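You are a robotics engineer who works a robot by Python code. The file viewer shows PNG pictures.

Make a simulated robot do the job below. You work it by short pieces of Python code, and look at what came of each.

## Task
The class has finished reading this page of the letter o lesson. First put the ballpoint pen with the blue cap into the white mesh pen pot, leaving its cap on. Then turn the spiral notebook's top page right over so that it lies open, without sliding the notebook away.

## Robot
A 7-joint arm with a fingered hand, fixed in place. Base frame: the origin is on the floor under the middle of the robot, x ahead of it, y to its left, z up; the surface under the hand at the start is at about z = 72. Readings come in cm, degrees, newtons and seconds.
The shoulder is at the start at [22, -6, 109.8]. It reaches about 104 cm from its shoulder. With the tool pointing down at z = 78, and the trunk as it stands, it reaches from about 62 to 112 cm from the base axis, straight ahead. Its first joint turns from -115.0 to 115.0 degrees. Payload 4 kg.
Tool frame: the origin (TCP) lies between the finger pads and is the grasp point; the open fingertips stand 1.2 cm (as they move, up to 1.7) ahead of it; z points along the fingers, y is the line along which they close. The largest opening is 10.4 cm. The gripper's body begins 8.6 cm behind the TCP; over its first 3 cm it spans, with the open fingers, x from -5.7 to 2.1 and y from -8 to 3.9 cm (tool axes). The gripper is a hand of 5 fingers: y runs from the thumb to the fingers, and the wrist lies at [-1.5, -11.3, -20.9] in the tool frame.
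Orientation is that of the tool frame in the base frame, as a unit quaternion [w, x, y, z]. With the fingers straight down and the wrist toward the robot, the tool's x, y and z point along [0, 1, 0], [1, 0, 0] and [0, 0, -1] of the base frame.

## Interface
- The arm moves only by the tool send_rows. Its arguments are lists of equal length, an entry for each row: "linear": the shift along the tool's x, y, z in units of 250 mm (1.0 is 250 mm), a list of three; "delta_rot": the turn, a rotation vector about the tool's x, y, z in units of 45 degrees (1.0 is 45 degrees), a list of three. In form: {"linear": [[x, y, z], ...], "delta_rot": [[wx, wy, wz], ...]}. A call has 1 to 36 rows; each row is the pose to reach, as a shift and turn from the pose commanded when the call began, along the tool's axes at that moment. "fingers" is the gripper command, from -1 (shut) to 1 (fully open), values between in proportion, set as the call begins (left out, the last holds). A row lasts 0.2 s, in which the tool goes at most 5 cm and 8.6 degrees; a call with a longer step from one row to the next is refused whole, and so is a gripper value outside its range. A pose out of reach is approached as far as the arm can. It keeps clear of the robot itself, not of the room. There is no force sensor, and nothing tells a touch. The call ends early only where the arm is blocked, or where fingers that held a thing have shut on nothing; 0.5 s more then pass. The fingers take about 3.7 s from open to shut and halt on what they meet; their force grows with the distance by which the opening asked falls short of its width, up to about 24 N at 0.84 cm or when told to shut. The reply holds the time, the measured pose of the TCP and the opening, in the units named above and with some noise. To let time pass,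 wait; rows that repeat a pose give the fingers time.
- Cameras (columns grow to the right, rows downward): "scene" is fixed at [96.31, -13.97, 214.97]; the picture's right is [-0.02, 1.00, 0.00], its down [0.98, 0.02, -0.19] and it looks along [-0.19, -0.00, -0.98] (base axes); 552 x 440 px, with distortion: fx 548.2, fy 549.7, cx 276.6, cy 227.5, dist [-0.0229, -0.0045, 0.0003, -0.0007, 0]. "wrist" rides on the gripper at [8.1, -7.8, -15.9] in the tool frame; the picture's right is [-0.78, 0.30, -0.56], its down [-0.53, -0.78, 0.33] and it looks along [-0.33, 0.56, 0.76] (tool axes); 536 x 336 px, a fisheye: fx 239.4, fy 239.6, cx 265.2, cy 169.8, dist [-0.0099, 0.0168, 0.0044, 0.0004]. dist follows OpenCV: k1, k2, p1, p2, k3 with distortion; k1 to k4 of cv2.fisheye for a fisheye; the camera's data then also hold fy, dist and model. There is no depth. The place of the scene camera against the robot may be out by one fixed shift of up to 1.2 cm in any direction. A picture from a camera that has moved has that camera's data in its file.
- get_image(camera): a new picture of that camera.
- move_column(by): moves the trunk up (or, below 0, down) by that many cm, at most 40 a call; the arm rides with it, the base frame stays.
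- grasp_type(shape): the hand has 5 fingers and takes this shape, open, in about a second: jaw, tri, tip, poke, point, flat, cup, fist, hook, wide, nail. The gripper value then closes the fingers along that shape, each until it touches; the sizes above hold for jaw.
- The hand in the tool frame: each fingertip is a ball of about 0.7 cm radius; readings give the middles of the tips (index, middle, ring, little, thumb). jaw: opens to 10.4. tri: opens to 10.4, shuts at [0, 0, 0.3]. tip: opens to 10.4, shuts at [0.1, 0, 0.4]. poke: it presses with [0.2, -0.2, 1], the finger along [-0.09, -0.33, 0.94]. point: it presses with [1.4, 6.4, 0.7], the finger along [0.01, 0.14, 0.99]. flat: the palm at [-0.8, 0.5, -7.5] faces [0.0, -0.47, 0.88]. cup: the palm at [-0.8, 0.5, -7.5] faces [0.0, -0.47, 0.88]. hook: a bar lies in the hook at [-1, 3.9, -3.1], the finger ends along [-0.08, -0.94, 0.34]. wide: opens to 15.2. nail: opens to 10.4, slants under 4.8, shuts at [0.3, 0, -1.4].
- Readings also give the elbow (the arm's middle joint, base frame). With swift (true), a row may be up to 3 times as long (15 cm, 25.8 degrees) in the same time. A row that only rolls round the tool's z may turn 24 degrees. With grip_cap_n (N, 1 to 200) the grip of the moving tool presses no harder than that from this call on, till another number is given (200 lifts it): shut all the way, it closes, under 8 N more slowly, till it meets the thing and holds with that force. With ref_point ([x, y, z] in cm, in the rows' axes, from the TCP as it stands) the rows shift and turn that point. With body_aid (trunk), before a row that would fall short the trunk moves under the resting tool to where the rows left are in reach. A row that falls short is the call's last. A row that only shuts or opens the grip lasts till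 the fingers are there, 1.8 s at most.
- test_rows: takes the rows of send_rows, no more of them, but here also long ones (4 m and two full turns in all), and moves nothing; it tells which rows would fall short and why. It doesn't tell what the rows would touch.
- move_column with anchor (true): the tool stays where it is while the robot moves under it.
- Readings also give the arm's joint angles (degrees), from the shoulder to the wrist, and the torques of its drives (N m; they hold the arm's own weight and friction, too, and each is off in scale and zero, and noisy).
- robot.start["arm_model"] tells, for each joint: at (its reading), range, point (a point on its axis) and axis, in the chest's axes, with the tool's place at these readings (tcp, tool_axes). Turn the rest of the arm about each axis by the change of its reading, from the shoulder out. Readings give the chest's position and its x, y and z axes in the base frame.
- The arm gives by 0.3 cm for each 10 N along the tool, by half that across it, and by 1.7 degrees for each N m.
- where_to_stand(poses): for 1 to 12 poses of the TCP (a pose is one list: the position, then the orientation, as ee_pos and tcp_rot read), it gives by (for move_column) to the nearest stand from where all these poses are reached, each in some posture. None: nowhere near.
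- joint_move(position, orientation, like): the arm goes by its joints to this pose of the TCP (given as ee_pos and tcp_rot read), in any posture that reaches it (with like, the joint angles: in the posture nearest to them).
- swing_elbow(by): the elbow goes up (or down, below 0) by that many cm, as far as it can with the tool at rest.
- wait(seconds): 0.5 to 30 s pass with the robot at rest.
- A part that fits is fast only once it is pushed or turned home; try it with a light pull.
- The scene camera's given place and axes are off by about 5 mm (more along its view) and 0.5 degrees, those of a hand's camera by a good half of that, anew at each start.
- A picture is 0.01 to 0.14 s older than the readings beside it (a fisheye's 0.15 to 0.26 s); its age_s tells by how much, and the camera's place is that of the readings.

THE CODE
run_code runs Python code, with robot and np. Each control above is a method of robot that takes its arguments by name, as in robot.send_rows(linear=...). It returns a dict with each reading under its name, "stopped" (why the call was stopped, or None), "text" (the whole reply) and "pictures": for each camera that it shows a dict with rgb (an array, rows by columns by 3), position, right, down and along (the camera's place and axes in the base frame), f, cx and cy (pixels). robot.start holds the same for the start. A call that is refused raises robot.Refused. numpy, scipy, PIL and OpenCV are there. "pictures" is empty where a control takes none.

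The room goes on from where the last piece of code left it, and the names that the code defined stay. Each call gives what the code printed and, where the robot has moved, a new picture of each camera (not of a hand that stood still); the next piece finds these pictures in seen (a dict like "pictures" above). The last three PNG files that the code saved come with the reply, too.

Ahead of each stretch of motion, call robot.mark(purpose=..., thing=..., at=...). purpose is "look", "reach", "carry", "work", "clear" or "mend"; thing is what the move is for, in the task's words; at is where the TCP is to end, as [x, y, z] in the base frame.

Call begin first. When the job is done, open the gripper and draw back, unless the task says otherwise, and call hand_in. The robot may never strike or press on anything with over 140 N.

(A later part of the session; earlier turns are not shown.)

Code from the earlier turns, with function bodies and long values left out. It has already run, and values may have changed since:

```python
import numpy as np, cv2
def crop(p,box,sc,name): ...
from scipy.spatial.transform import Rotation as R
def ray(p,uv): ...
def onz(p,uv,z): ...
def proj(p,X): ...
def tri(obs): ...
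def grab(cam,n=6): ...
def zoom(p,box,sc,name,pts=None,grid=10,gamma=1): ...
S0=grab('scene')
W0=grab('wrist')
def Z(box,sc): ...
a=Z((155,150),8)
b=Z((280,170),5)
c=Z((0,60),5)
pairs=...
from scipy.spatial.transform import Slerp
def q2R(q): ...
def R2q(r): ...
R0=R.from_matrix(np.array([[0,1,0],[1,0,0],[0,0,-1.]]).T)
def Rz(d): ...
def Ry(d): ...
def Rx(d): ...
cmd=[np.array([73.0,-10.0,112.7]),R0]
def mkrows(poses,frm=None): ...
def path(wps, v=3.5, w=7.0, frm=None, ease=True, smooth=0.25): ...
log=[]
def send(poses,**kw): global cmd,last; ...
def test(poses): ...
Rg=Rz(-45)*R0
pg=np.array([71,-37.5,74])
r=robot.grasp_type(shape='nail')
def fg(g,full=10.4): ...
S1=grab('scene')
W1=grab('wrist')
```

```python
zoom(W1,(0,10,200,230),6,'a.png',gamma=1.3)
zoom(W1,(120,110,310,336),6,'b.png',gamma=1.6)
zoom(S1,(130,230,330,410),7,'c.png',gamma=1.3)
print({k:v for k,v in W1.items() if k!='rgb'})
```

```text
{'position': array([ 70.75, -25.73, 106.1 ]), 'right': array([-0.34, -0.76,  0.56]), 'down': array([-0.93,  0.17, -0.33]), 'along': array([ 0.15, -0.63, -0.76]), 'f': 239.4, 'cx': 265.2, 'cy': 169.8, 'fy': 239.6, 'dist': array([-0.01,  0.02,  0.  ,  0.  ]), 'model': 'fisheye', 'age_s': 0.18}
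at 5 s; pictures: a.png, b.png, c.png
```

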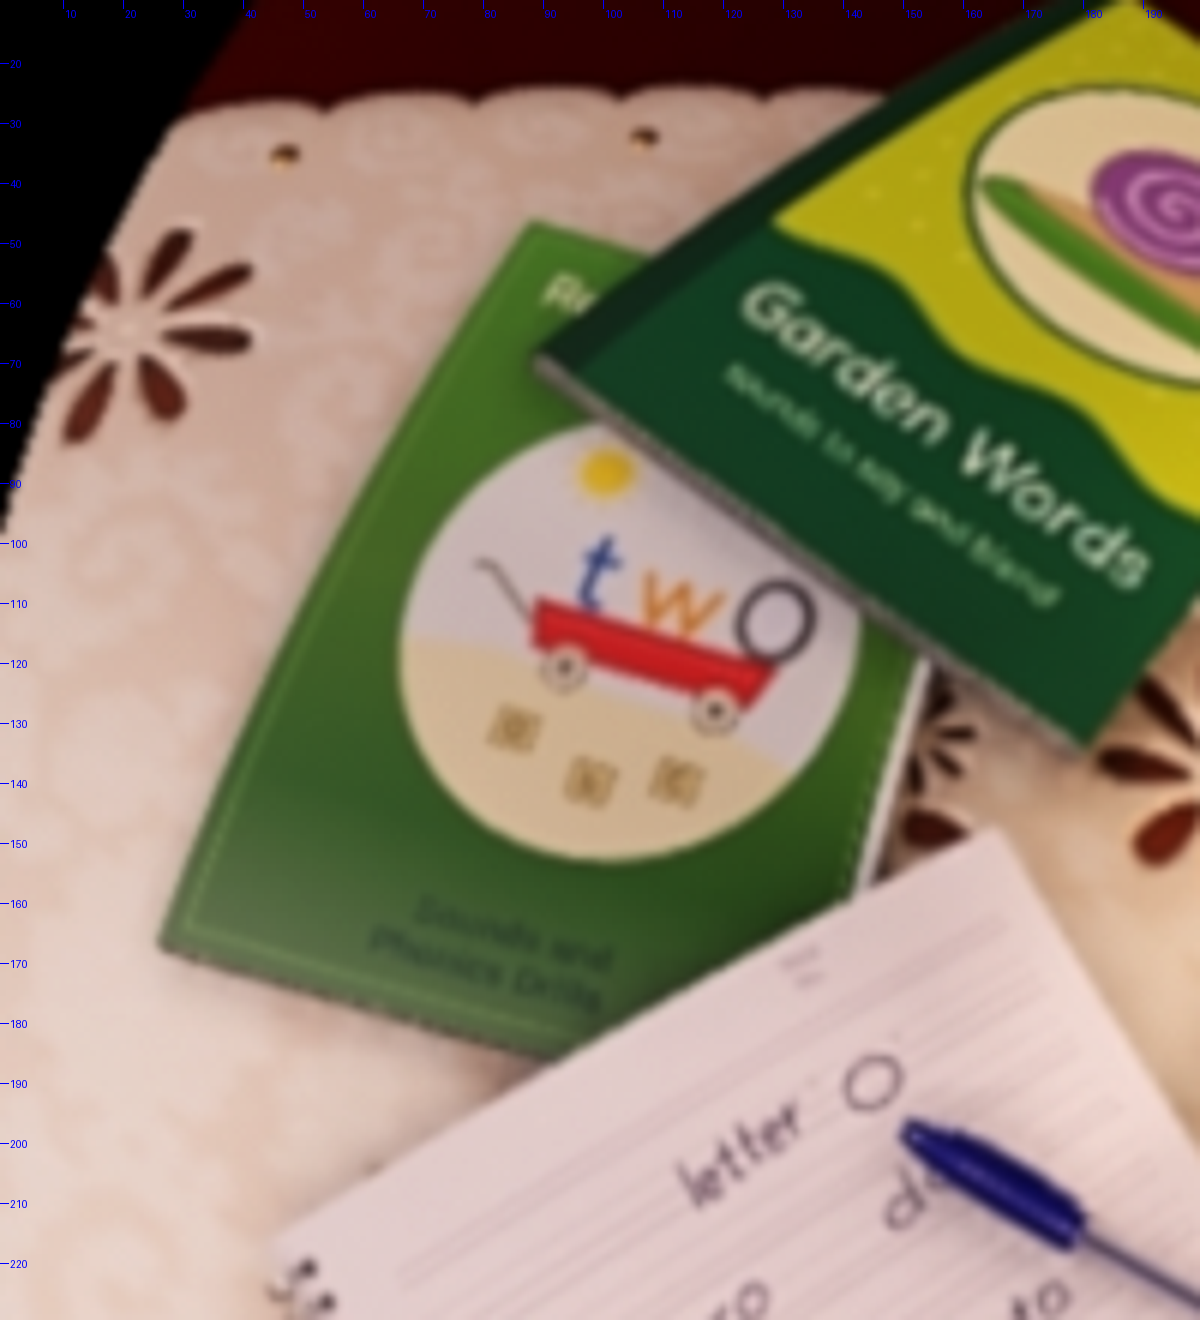

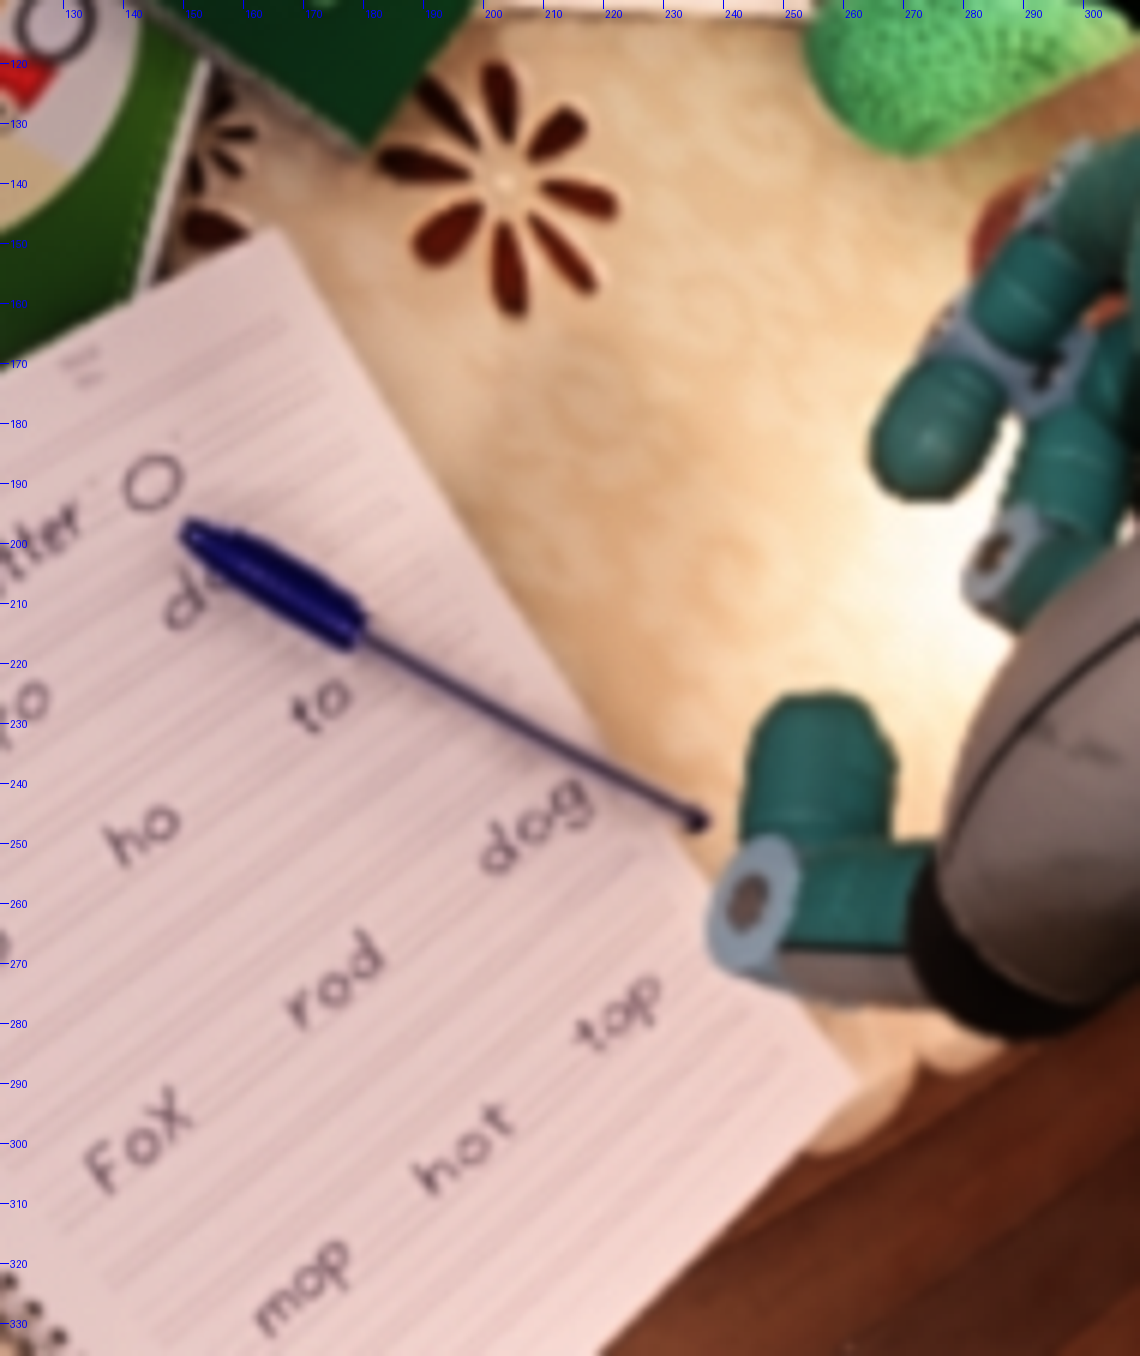

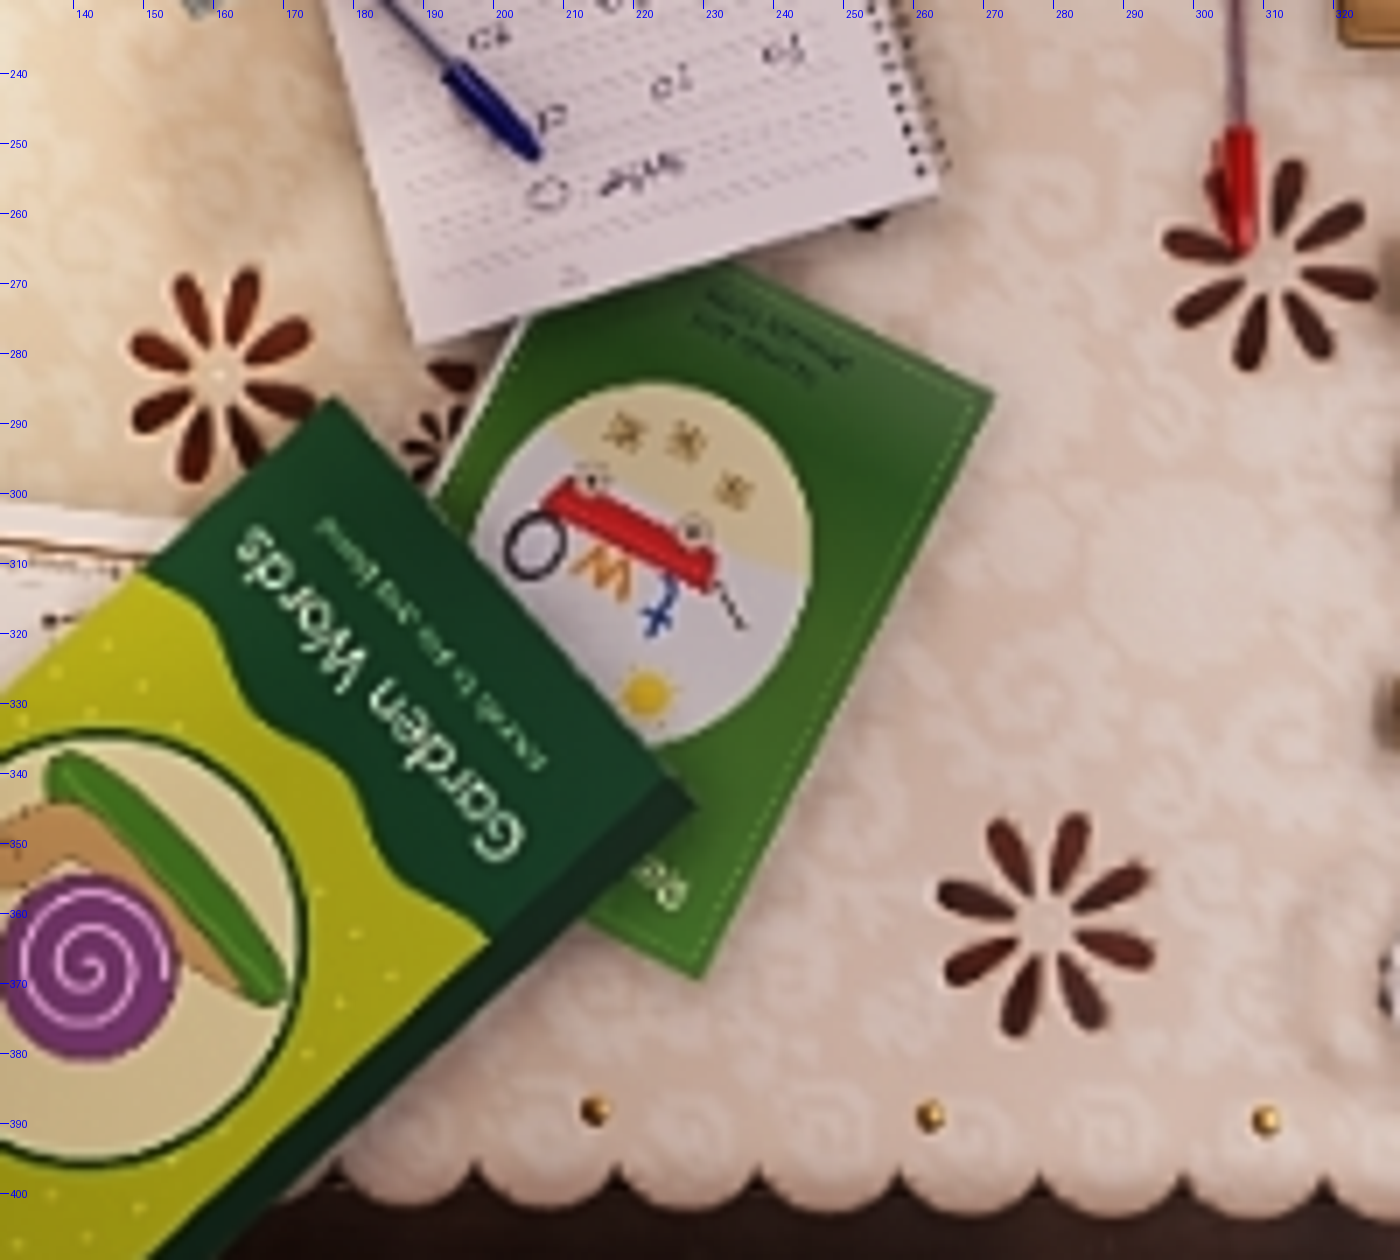

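```python
from scipy.optimize import least_squares
a1=Z((0,10),6);b1=Z((120,110),6);c1=Z((130,230),7)
views={'S':S0,'W0':W0,'W1':W1}
obs={k:{'S':u,'W0':v} for k,(u,v) in pairs.items()}
def add(k,**kw): obs.setdefault(k,{}).update(kw)
add('fl5',S=c1(1045,925),W0=c(1119,453),W1=a1(128,330))
add('fl6',S=c1(219,375),W1=b1(505,183))
add('stud8',S=c1(931,1116),W0=c(1217,408),W1=a1(285,157))
add('stud9',S=c1(596,1110),W1=a1(644,140))
add('green',S=c1(996,394),W1=a1(158,943))
add('green2',S=c1(700,981),W0=c(1305,533),W1=a1(532,219))
add('sun',S=c1(646,694),W0=c(1284,688),W1=a1(605,474))
add('twO',S=c1(535,546),W0=c(1313,803),W1=a1(776,621))
add('bl1',S=c1(734,491),W0=c(1198,775),W1=a1(515,729))
add('bl2',S=c1(686,441),W0=c(1214,822),W1=a1(590,782))
add('bl3',S=c1(625,431),W0=c(1245,845),W1=a1(677,782))
add('gw1',S=c1(697,803),W0=c(1281,614),W1=a1(533,353))
add('gw2',S=c1(333,394),W1=a1(1086,747))
add('O',S=a(426,861),W1=b1(153,482))
add('c4',S=a(277,1035),W1=b1(277,225))
add('c1',S=a(78,262),W1=b1(860,1085))
add('nbcorner',W1=a1(268,1240))
add('penend',W1=b1(697,821))
add('captip',S=a(412,820),W1=b1(188,530))
add('capbase',S=a(317,718),W1=b1(357,634))
add('rod',S=a(426,497),W0=c(1182,1226),W1=b1(335,985))
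add('hot',S=a(390,358),W0=c(1172,1321),W1=b1(463,1154))
add('fox',S=a(598,452),W0=c(1072,1226),W1=b1(139,1146))
tableset=[k for k in obs if k.startswith('fl')]
def corr(p,x,wrist):
    q=dict(p); M=np.array([p['right'],p['down'],p['along']])
    M2=R.from_rotvec(np.radians(x[3:6])).as_matrix()@M
    q['position']=p['position']+x[:3]@M; q['right'],q['down'],q['along']=M2
    return q
tipobs=[]
def BA(verbose=True):
    global cal,PT
    names=list(obs)
    X0=np.array([tri([(views[v],uv) for v,uv in obs[k].items()])[0] for k in names])
    wv=[v for v in views if v[0]=='W']
    def f(x):
        res=[x[:3]/[.9,.9,1.2],x[3:6]/.5,x[6:9]/.25,x[9:12]/.3]
        pv=x[13:13+6*len(wv)].reshape(-1,6); res+=[(pv/[.04,.04,.04,.08,.08,.08]).ravel()]
        V={v:(corr(views[v],x[6:12]+pv[wv.index(v)],1) if v[0]=='W' else corr(views[v],x[:6],0)) for v in views}
        X=x[13+6*len(wv):].reshape(-1,3)
        for v in views:
            idx=[i for i,k in enumerate(names) if v in obs[k]]
            if idx: res.append(((proj(V[v],X[idx])-np.array([obs[names[i]][v] for i in idx]))/0.35).ravel())
        for i,k in enumerate(names):
            if k.startswith('fl'): res.append([(X[i,2]-x[12])/.03])
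            if k.startswith('stud'): res.append([(X[i,2]-x[12]-.2)/.1])
        return np.concatenate(res)
    x0=np.r_[np.zeros(12),72,np.zeros(6*len(wv)),X0.ravel()]
    s=least_squares(f,x0,loss='soft_l1'); x=s.x
    C=np.linalg.inv(s.jac.T@s.jac); sd=np.sqrt(np.diag(C))
    cal=x[:13]; PT=dict(zip(names,x[13+6*len(wv):].reshape(-1,3))); SD=sd[13+6*len(wv):].reshape(-1,3)
    print('cal',cal,'sd',sd[:13],'rms',np.sqrt(np.mean(s.fun**2)))
    if verbose:
        for i,k in enumerate(names): print(k,PT[k],SD[i])
BA()
def CW(p): return corr(p,cal[6:12],1)
def CS(p): return corr(p,cal[:6],0)
```

```text
cal [ 1.07  0.73  1.36  0.12  0.22  0.13  0.02  0.16 -0.12  0.18 -0.08 -0.08
 71.79] sd [0.78 0.77 0.6  0.3  0.31 0.26 0.21 0.24 0.25 0.21 0.18 0.23 0.37] rms 0.45649446611680994
flower1 [79.9  -4.73 71.79] [0.28 0.22 0.37]
fl2 [82.77  5.22 71.79] [0.3  0.24 0.37]
fl3 [101.7   12.24  71.79] [0.39 0.32 0.37]
fl4 [64.93 -0.88 71.79] [0.24 0.19 0.37]
stud1 [59.2   7.07 71.99] [0.25 0.2  0.38]
stud2 [59.16 19.   71.98] [0.29 0.23 0.38]
stud3 [68.83 22.57 71.99] [0.31 0.26 0.38]
stud4 [84.79 22.57 71.98] [0.35 0.29 0.38]
stud5 [100.71  22.6   72.  ] [0.41 0.34 0.38]
stud6 [110.36  19.18  72.02] [0.44 0.36 0.38]
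stud7 [110.46  -4.69  72.01] [0.4  0.33 0.38]
penend [ 66.54 -42.11  73.41] [0.22 0.26 0.44]
nbcorner [ 77.57 -16.96  73.5 ] [0.25 0.21 0.37]
green [ 84.86 -14.83  72.6 ] [0.28 0.23 0.37]
pottop [105.31   3.57  81.53] [0.39 0.36 0.46]
o [88.61 10.   74.89] [0.34 0.28 0.45]
redtip [79.51 -5.88 72.64] [0.27 0.22 0.48]
fl5 [103.79 -12.63  71.79] [0.37 0.3  0.37]
fl6 [ 84.72 -43.52  71.79] [0.3  0.29 0.37]
stud8 [110.45 -16.64  71.93] [0.4  0.32 0.38]
stud9 [110.46 -28.55  71.91] [0.4  0.33 0.38]
green2 [105.93 -24.94  72.68] [0.37 0.31 0.37]
sun [ 95.92 -27.17  72.73] [0.33 0.27 0.37]
twO [ 90.72 -31.46  72.64] [0.31 0.26 0.38]
bl1 [ 88.61 -24.29  72.66] [0.3  0.24 0.37]
bl2 [ 86.81 -26.08  72.76] [0.29 0.24 0.38]
bl3 [ 86.49 -28.29  72.71] [0.29 0.24 0.38]
gw1 [ 99.71 -25.15  73.5 ] [0.34 0.28 0.37]
gw2 [ 85.44 -38.87  73.77] [0.29 0.27 0.38]
O [ 77.96 -31.41  73.83] [0.25 0.22 0.45]
c4 [ 83.61 -35.94  73.85] [0.28 0.25 0.39]
c1 [ 58.16 -43.85  73.28] [0.25 0.27 0.5 ]
captip [ 76.67 -31.88  74.04] [0.25 0.22 0.46]
capbase [ 73.43 -35.06  74.08] [0.23 0.24 0.51]
rod [ 66.02 -31.96  73.41] [0.21 0.2  0.45]
hot [ 61.16 -33.36  73.07] [0.2  0.2  0.44]
fox [ 64.13 -26.41  73.24] [0.2  0.18 0.42]
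at 5 s; pictures: none, as the robot has not moved
```

```python
pd=PT['captip']-PT['penend']; pd[2]=0; pd/=np.linalg.norm(pd); print(pd)
G=PT['penend']+6.3*pd
tgt=G-Rg.apply([0.25,0,0]); tgt[2]=76.5
send(path([(tgt,Rg)],v=3.5),fingers=fg(2.0))
W2=grab('wrist')
zoom(W2,(0,0,536,336),3,'c.png',gamma=1.3,grid=20,pts=proj(CW(W2),np.array(list(PT.values()))))
```

```text
[0.7  0.71 0.  ]
t 6.3 pos [70.8, -37.85, 76.39] cmd [ 70.8  -37.81  76.5 ] roterr [ 0.34 -0.23  0.08] gap 1.96 
 tips [[0.31, 1.73, -1.28], [-0.87, -0.38, -4.61], [-2.5, -0.76, -5.56], [-3.53, -0.73, -6.09], [0.28, -1.8, -1.48]] 
 q [12.3, 54.1, -23.7, 117.7, -11.1, -24.5, 35.9] tq [0.02, -24.46, -3.86, -3.41, 0.31, -0.65, -0.06] elbow [57.43, -15.15, 131.82]
at 6 s; pictures: scene, wrist, c.png
```

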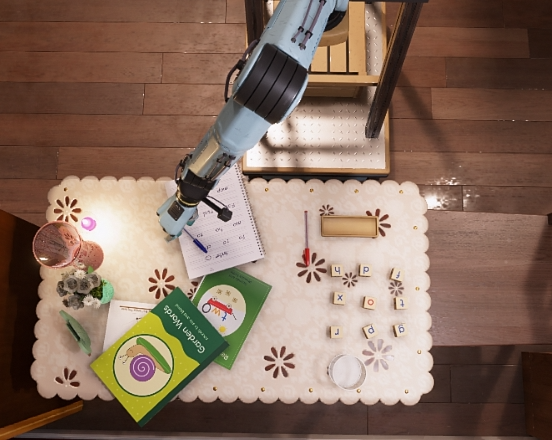

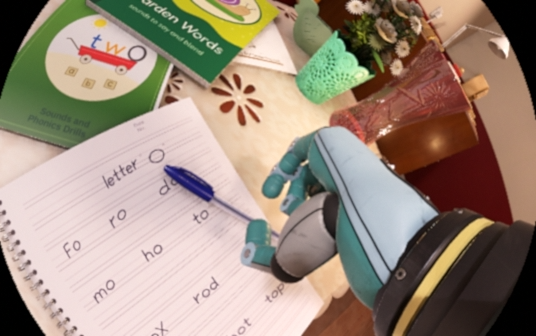

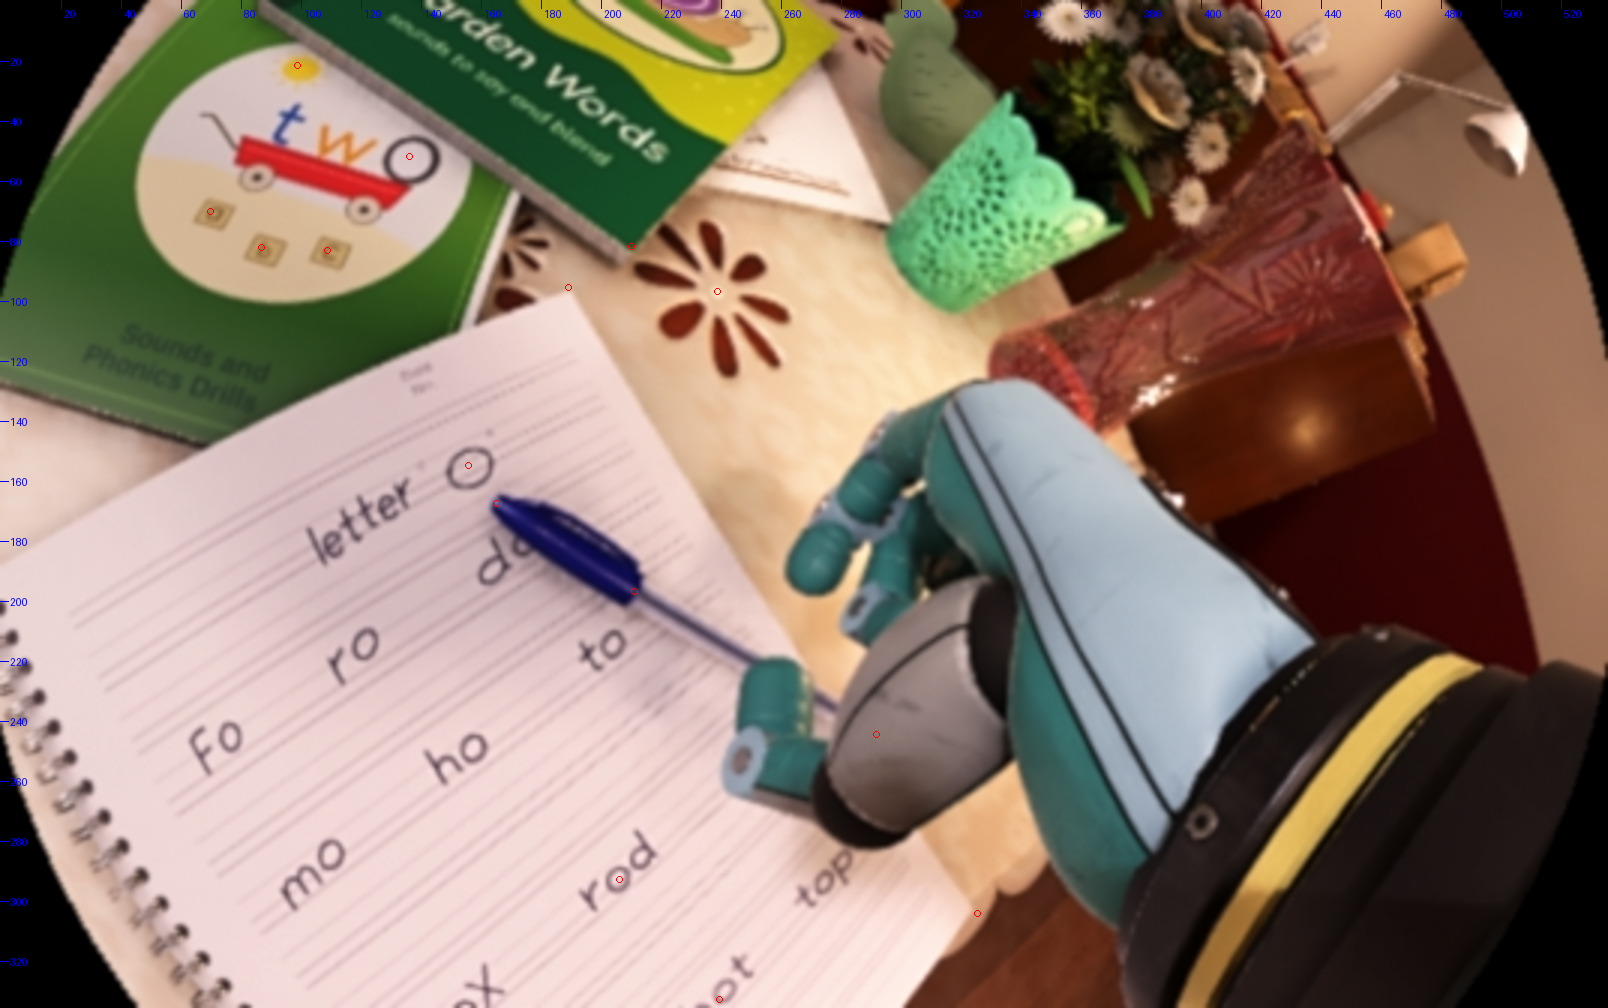

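```python
def CV(v): return CW(views[v]) if v[0]=='W' else CS(views[v])
def ortho(p,cen,half,res,zfun=None,ax=((1,0),(0,1))):
    hx,hy=(half,half) if np.isscalar(half) else half
    A,B=np.meshgrid(np.arange(-round(hx/res),round(hx/res)+1)*res,np.arange(-round(hy/res),round(hy/res)+1)*res,indexing='ij')
    X=cen[0]+A*ax[0][0]+B*ax[1][0];Y=cen[1]+A*ax[0][1]+B*ax[1][1]
    Zz=np.full_like(X,cen[2]) if zfun is None else zfun(X,Y)
    uv=proj(p,np.c_[X.ravel(),Y.ravel(),Zz.ravel()]).astype(np.float32)
    return cv2.remap(p['rgb'],uv[:,0].reshape(X.shape),uv[:,1].reshape(X.shape),cv2.INTER_CUBIC)
def match(X,va,vb,half=1.3,res=.04,srch=.5):
    A=ortho(CV(va),X,half,res).astype(np.float32).mean(2);B=ortho(CV(vb),X,half+srch,res).astype(np.float32).mean(2)
    A=cv2.GaussianBlur(A,(0,0),1.5)-cv2.GaussianBlur(A,(0,0),15);B=cv2.GaussianBlur(B,(0,0),1.5)-cv2.GaussianBlur(B,(0,0),15)
    m=cv2.matchTemplate(B,A,cv2.TM_CCOEFF_NORMED); i,j=np.unravel_index(m.argmax(),m.shape)
    if min(i,j)==0 or i==m.shape[0]-1 or j==m.shape[1]-1: return None,0
    di=.5*(m[i-1,j]-m[i+1,j])/(m[i-1,j]-2*m[i,j]+m[i+1,j]);dj=.5*(m[i,j-1]-m[i,j+1])/(m[i,j-1]-2*m[i,j]+m[i,j+1])
    d=np.array([(i+di-(m.shape[0]-1)/2)*res,(j+dj-(m.shape[1]-1)/2)*res,0])
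    return proj(CV(vb),X+d),m.max()
views['W2']=W2
d3=Z((0,0),3)
for k,uv in dict(wletter=(370,608),wro=(370,686),wfo=(290,742),wmo=(345,815),who=(432,745),wto=(520,683)).items():
    add(k,W1=d3(*uv)); PT[k]=onz(CV('W1'),d3(*uv),73.5)
for k in ['sun','twO','bl1','bl2','bl3','fl6','O','rod','wletter','wro','wfo','wmo','who','wto']:
    X=onz(CV('W1'),obs[k]['W1'],PT[k][2]); uv,sc=match(X,'W1','W2',half=2.5 if k=='fl6' else 0.8 if k in('O','wto') else 1.3); print(k,uv,round(float(sc),2))
    if sc>.6: add(k,W2=uv)
    elif len(obs[k])<2: del obs[k]
zoom(W2,(140,80,340,320),6,'b.png',gamma=1.5,pts=proj(CW(W2),np.array(last['ee_pos'])+q2R(last['tcp_rot']).apply(last['fingertips'])))
add('c4',W2=d3(569,289));add('c1',W2=d3(978,912));add('captip',W2=d3(498,504));add('capbase',W2=d3(632,594))
BA()
```

```text
sun [99.39 23.08] 0.85
twO [136.86  52.66] 0.97
bl1 [71.12 70.91] 0.97
bl2 [87.97 82.81] 0.97
bl3 [109.95  83.85] 0.91
fl6 [238.82  97.14] 0.99
O [156.36 155.22] 0.92
rod [205.62 291.27] 0.93
wletter [119.32 173.72] 0.95
wro [117.63 217.16] 0.93
wfo [ 71.89 248.56] 0.93
wmo [103.7  290.62] 0.93
who [152.57 250.52] 0.92
wto [200.49 216.1 ] 0.89
cal [ 1.23  0.85  0.71  0.15  0.28  0.09 -0.04  0.09 -0.12  0.11 -0.15 -0.14
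 71.54] sd [0.79 0.78 0.45 0.31 0.31 0.26 0.21 0.2  0.25 0.18 0.17 0.23 0.32] rms 0.44973039267639575
flower1 [80.12 -4.67 71.54] [0.23 0.22 0.32]
fl2 [83.02  5.33 71.54] [0.26 0.23 0.32]
fl3 [102.07  12.38  71.54] [0.31 0.3  0.33]
fl4 [65.08 -0.79 71.54] [0.22 0.18 0.33]
stud1 [59.32  7.2  71.74] [0.24 0.18 0.34]
stud2 [59.29 19.19 71.73] [0.28 0.19 0.34]
stud3 [69.02 22.77 71.74] [0.29 0.22 0.34]
stud4 [85.07 22.77 71.72] [0.31 0.26 0.34]
stud5 [101.08  22.8   71.75] [0.34 0.31 0.34]
stud6 [110.79  19.35  71.77] [0.35 0.35 0.34]
stud7 [110.88  -4.66  71.76] [0.31 0.32 0.34]
penend [ 66.64 -42.31  73.06] [0.19 0.23 0.41]
nbcorner [ 77.76 -16.97  73.21] [0.21 0.2  0.35]
green [ 85.1  -14.83  72.32] [0.23 0.22 0.34]
pottop [105.69   3.66  81.31] [0.3  0.36 0.44]
o [88.9  10.14 74.61] [0.28 0.26 0.42]
redtip [79.73 -5.83 72.33] [0.23 0.21 0.45]
fl5 [104.16 -12.63  71.54] [0.27 0.29 0.32]
fl6 [ 84.96 -43.73  71.55] [0.24 0.26 0.32]
stud8 [110.86 -16.67  71.68] [0.29 0.32 0.33]
stud9 [110.88 -28.66  71.67] [0.3  0.32 0.34]
green2 [106.31 -25.03  72.44] [0.28 0.3  0.34]
sun [ 96.27 -27.27  72.36] [0.25 0.26 0.32]
twO [ 91.01 -31.6   72.37] [0.24 0.25 0.32]
bl1 [ 88.9  -24.38  72.33] [0.23 0.24 0.32]
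bl2 [ 87.07 -26.16  72.45] [0.23 0.23 0.32]
bl3 [ 86.75 -28.4   72.39] [0.23 0.23 0.32]
gw1 [100.05 -25.23  73.25] [0.26 0.28 0.34]
gw2 [ 85.69 -39.04  73.51] [0.23 0.25 0.36]
O [ 78.16 -31.53  73.47] [0.21 0.21 0.35]
c4 [ 83.85 -36.06  73.62] [0.22 0.23 0.32]
c1 [ 58.25 -43.95  73.18] [0.21 0.2  0.34]
captip [ 76.86 -31.99  73.73] [0.2  0.21 0.36]
capbase [ 73.58 -35.28  73.39] [0.19 0.22 0.38]
rod [ 66.13 -32.09  72.97] [0.18 0.18 0.38]
hot [ 61.22 -33.48  72.73] [0.18 0.19 0.42]
fox [ 64.23 -26.48  72.93] [0.17 0.17 0.4 ]
wletter [ 77.24 -28.1   73.21] [0.24 0.2  0.57]
wro [ 73.93 -27.18  73.05] [0.24 0.2  1.23]
wfo [ 72.51 -22.95  72.85] [0.19 0.21 0.66]
wmo [ 68.9  -24.32  72.63] [0.19 0.19 0.71]
who [ 70.74 -29.13  72.88] [0.18 0.27 1.55]
wto [ 72.28 -34.    73.02] [0.19 0.25 0.55]
at 6 s; pictures: b.png
```

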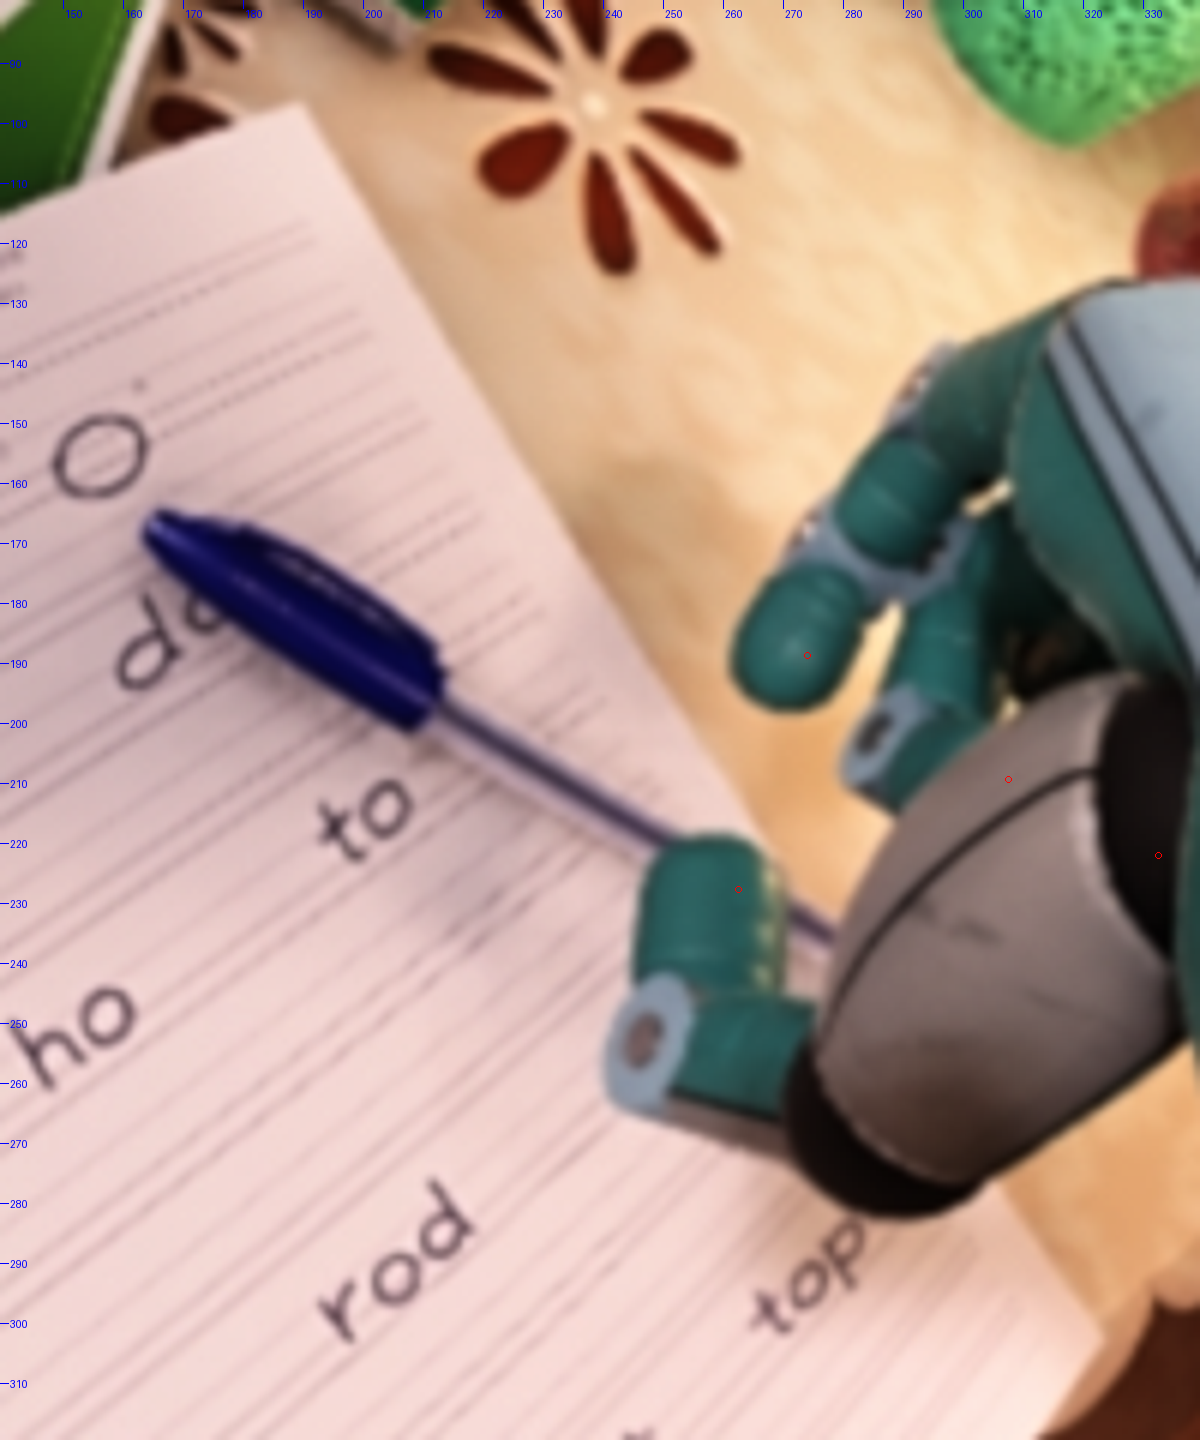

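```python
def BA(verbose=True):
    global cal,PT
    names=list(obs)
    X0=np.array([tri([(views[v],uv) for v,uv in obs[k].items()])[0] for k in names])
    wv=[v for v in views if v[0]=='W']
    def f(x):
        res=[x[:3]/[.9,.9,1.2],x[3:6]/.5,x[6:9]/.25,x[9:12]/.3]
        pv=x[13:13+6*len(wv)].reshape(-1,6); res+=[(pv/[.04,.04,.04,.08,.08,.08]).ravel()]
        V={v:(corr(views[v],x[6:12]+pv[wv.index(v)],1) if v[0]=='W' else corr(views[v],x[:6],0)) for v in views}
        X=x[13+6*len(wv):].reshape(-1,3)
        for v in views:
            idx=[i for i,k in enumerate(names) if v in obs[k]]
            if idx: res.append(((proj(V[v],X[idx])-np.array([obs[names[i]][v] for i in idx]))/0.35).ravel())
        for i,k in enumerate(names):
            if k.startswith('fl'): res.append([(X[i,2]-x[12])/.03])
            if k.startswith('stud'): res.append([(X[i,2]-x[12]-.2)/.1])
        for p,Xt,uv in tipobs: res.append((proj(corr(p,x[6:12],1),Xt)-uv)/1.8)
        return np.concatenate(res)
    x0=np.r_[np.zeros(12),72,np.zeros(6*len(wv)),X0.ravel()]
    s=least_squares(f,x0,loss='soft_l1'); x=s.x
    C=np.linalg.inv(s.jac.T@s.jac); sd=np.sqrt(np.diag(C))
    cal=x[:13]; PT=dict(zip(names,x[13+6*len(wv):].reshape(-1,3))); SD=sd[13+6*len(wv):].reshape(-1,3)
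    print('cal',cal,'sd',sd[:13],'rms',np.sqrt(np.mean(s.fun**2)))
    for i,k in enumerate(names):
        if verbose is True or (verbose and k in verbose): print(k,PT[k],SD[i])
def tips(r=None):
    r=r or last; return np.array(r['ee_pos'])+q2R(r['tcp_rot']).apply(r['fingertips'])
b2=Z((140,80),6)
tipobs=[(W2,tips()[0],b2(790,654)),(W2,tips()[4],b2(716,900)),(W1,tips(log[0])[0],b1(925,446))]
BA(['penend','captip','capbase','c1','c4','nbcorner','O','rod','hot','wto','fox'])
for uv in [b2(450,709),b2(670,838),b2(825,935)]:
    X=onz(CW(W2),uv,73.6); print(X, Rg.inv().apply(X-cmd[0]))
r=robot.get_image(camera='wrist'); print(r.keys()); print(r['text'])
am=robot.start['arm_model']
def jac(r):
    q=np.array(r['joint angles'])-am['at']; P=np.array(am['point'],float);A=np.array(am['axis'],float);t=np.array(am['tcp'],float)
    for i in range(7):
        Ri=R.from_rotvec(A[i]*np.radians(q[i]))
        t=P[i]+Ri.apply(t-P[i])
        for j in range(i+1,7): P[j]=P[i]+Ri.apply(P[j]-P[i]);A[j]=Ri.apply(A[j])
    return np.cross(A,t-P)/100
print(jac(last))
```

```text
cal [ 1.03  0.84  0.56  0.13  0.26 -0.06  0.24  0.04 -0.21  0.22 -0.18 -0.24
 71.78] sd [0.74 0.77 0.37 0.31 0.29 0.26 0.1  0.1  0.27 0.18 0.18 0.23 0.3 ] rms 0.4574910624115861
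penend [ 66.53 -42.43  73.33] [0.11 0.22 0.38]
nbcorner [ 77.72 -17.14  73.46] [0.14 0.18 0.32]
O [ 78.07 -31.7   73.71] [0.12 0.2  0.32]
c4 [ 83.75 -36.24  73.85] [0.13 0.22 0.29]
c1 [ 58.14 -44.06  73.43] [0.14 0.2  0.29]
captip [ 76.78 -32.15  73.97] [0.12 0.2  0.33]
capbase [ 73.48 -35.43  73.63] [0.1  0.21 0.35]
rod [ 66.05 -32.22  73.23] [0.1  0.17 0.34]
hot [ 61.15 -33.59  73.01] [0.12 0.18 0.38]
fox [ 64.17 -26.61  73.19] [0.11 0.16 0.36]
wto [ 72.19 -34.15  73.26] [0.1  0.24 0.53]
[ 73.36 -35.85  73.6 ] [3.19 0.43 2.9 ]
[ 70.49 -38.72  73.6 ] [-0.86  0.42  2.9 ]
[ 68.06 -40.9   73.6 ] [-4.12  0.25  2.9 ]
dict_keys(['stopped', 'text', 'taken', 'pictures'])
taken
[[-0.32 -0.49 -0.  ]
 [-0.33  0.07 -0.54]
 [ 0.24  0.55 -0.17]
 [-0.54  0.19 -0.21]
 [ 0.01 -0.08  0.03]
 [-0.21  0.02 -0.1 ]
 [ 0.03  0.02  0.01]]
at 6 s; pictures: none, as the robot has not moved
```

```python
t2=tgt+Rg.apply([0.2,0.35,0]); 
send([(np.r_[(tgt[:2]+t2[:2])/2,75.6],Rg),(np.r_[t2[:2],74.4],Rg),(np.r_[t2[:2],73.5],Rg),(np.r_[t2[:2],72.95],Rg),(np.r_[t2[:2],72.65],Rg)])
W3=grab('wrist')
zoom(W3,(140,80,340,320),6,'b.png',gamma=1.5,pts=proj(CW(W3),tips()))
print(tips())
```

```text
t 7.7 pos [71.18, -37.89, 72.78] cmd [ 71.19 -37.91  72.65] roterr [ 0.13 -0.32  0.08] gap 1.98 
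 tips [[0.26, 1.68, -1.4], [-0.87, -0.38, -4.61], [-2.5, -0.76, -5.56], [-3.53, -0.73, -6.09], [0.28, -1.8, -1.48]] 
 q [11.6, 59.4, -24.1, 115.3, -10.2, -27.0, 37.6] tq [0.41, -23.91, -3.11, -3.16, 0.18, -0.51, 0.01] elbow [59.17, -15.28, 128.11]
[[ 72.56 -38.89  74.17]
 [ 70.32 -38.22  77.4 ]
 [ 68.9  -39.1   78.36]
 [ 68.2  -39.85  78.89]
 [ 70.12 -36.41  74.26]]
at 8 s; pictures: scene, wrist, b.png
```

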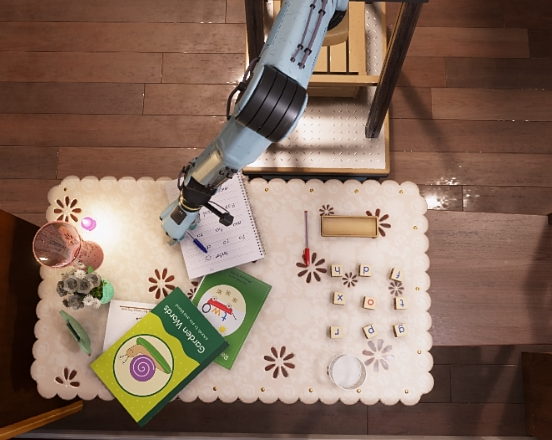

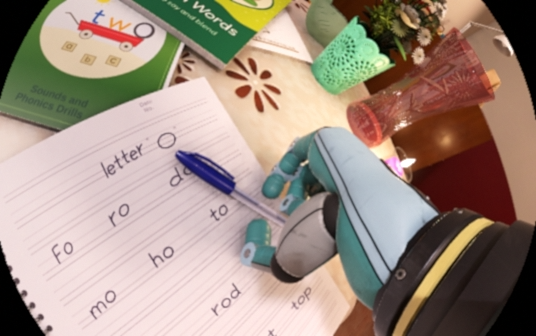

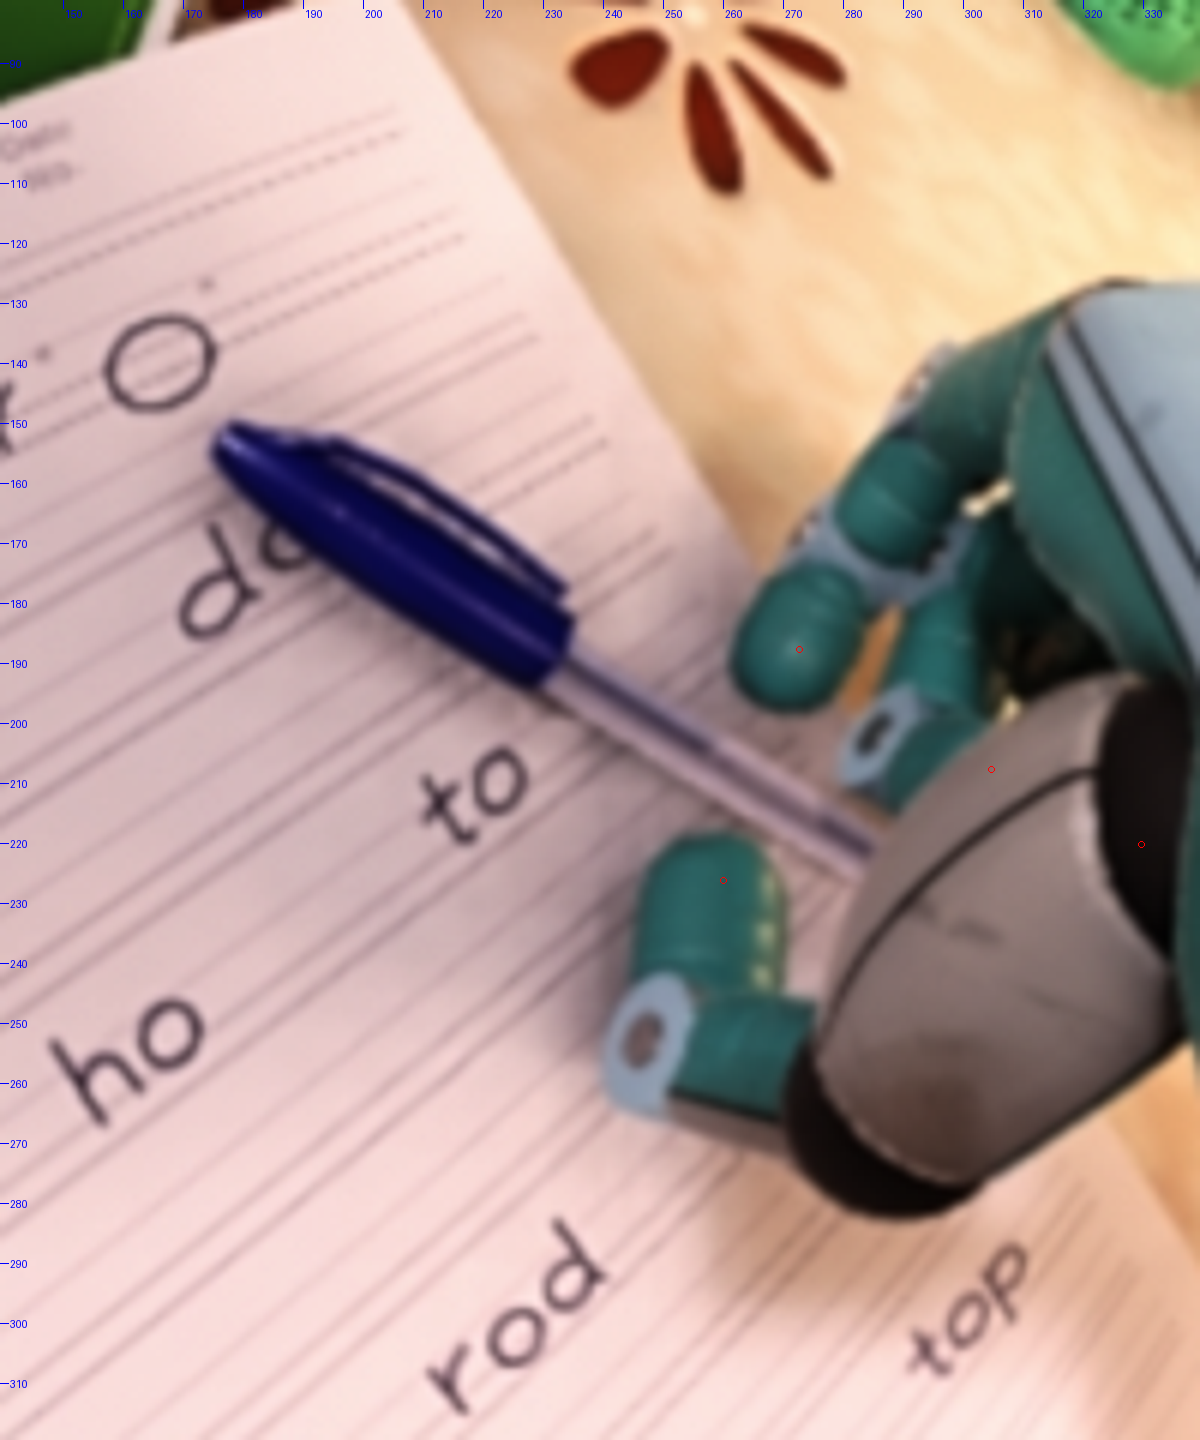

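```python
views['W3']=W3
for k in ['twO','bl1','bl2','bl3','fl6','O','rod','wletter','wro','wfo','wmo','who','wto']:
    X=onz(CV('W2'),obs[k]['W2'],PT[k][2]); uv,sc=match(X,'W2','W3',half=2.5 if k=='fl6' else 0.8 if k in('O','wto') else 1.3); print(k,uv,round(float(sc),2),uv-proj(CV('W3'),PT[k]))
    if sc>.6: add(k,W3=uv)
add('captip',W3=b2(228,440));add('capbase',W3=b2(548,654))
BA(['penend','captip','capbase','c1','c4','nbcorner','O','rod','hot','wto','fox','wletter','wro','wfo','wmo','who'])
print(W3['position'],W2['position'])
zoom(W3,(140,40,400,336),5,'b.png',gamma=1.5,pts=proj(CW(W3),np.array([PT['c1'],PT['c4']])))
```

```text
twO [143.85  29.66] 0.98 [0.68 0.76]
bl1 [68.85 45.98] 0.99 [0.67 0.76]
bl2 [87.67 58.82] 0.98 [0.6  1.06]
bl3 [112.88  60.41] 0.92 [0.6  0.87]
fl6 [255.2   82.07] 0.99 [0.52 0.76]
O [166.29 139.63] 0.95 [0.37 1.54]
rod [225.72 300.85] 0.98 [-0.11  0.6 ]
wletter [121.65 160.46] 0.98 [0.73 1.22]
wro [119.04 213.18] 0.98 [0.76 1.19]
wfo [ 62.41 251.91] 0.99 [0.73 0.98]
wmo [102.42 303.8 ] 0.99 [0.74 0.96]
who [162.06 253.88] 0.99 [0.64 0.98]
wto [218.79 212.01] 0.92 [0.42 1.27]
cal [ 1.05  0.88  0.53  0.11  0.27 -0.1   0.23  0.02 -0.19  0.27 -0.18 -0.22
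 71.71] sd [0.74 0.76 0.34 0.31 0.29 0.26 0.1  0.09 0.26 0.18 0.17 0.23 0.28] rms 0.4701812305575488
penend [ 66.5  -42.46  73.29] [0.11 0.21 0.37]
nbcorner [ 77.7  -17.16  73.41] [0.14 0.18 0.31]
O [ 78.07 -31.74  73.56] [0.12 0.19 0.29]
c4 [ 83.73 -36.27  73.8 ] [0.12 0.21 0.27]
c1 [ 58.1  -44.08  73.42] [0.14 0.19 0.28]
captip [ 76.75 -32.16  74.  ] [0.11 0.19 0.29]
capbase [ 73.46 -35.39  73.84] [0.1  0.19 0.29]
rod [ 66.   -32.27  73.07] [0.1  0.16 0.3 ]
hot [ 61.12 -33.62  72.97] [0.11 0.17 0.37]
fox [ 64.14 -26.63  73.15] [0.11 0.16 0.35]
wletter [ 77.17 -28.31  73.31] [0.15 0.18 0.39]
wro [ 73.87 -27.37  73.  ] [0.16 0.17 0.87]
wfo [ 72.42 -23.13  73.11] [0.11 0.18 0.47]
wmo [ 68.83 -24.5   72.98] [0.11 0.16 0.47]
who [ 70.64 -29.3   73.1 ] [0.1  0.19 0.69]
wto [ 72.16 -34.21  73.13] [0.09 0.2  0.36]
[ 71.42 -26.56  88.57] [ 71.23 -26.6   92.3 ]
at 8 s; pictures: b.png
```

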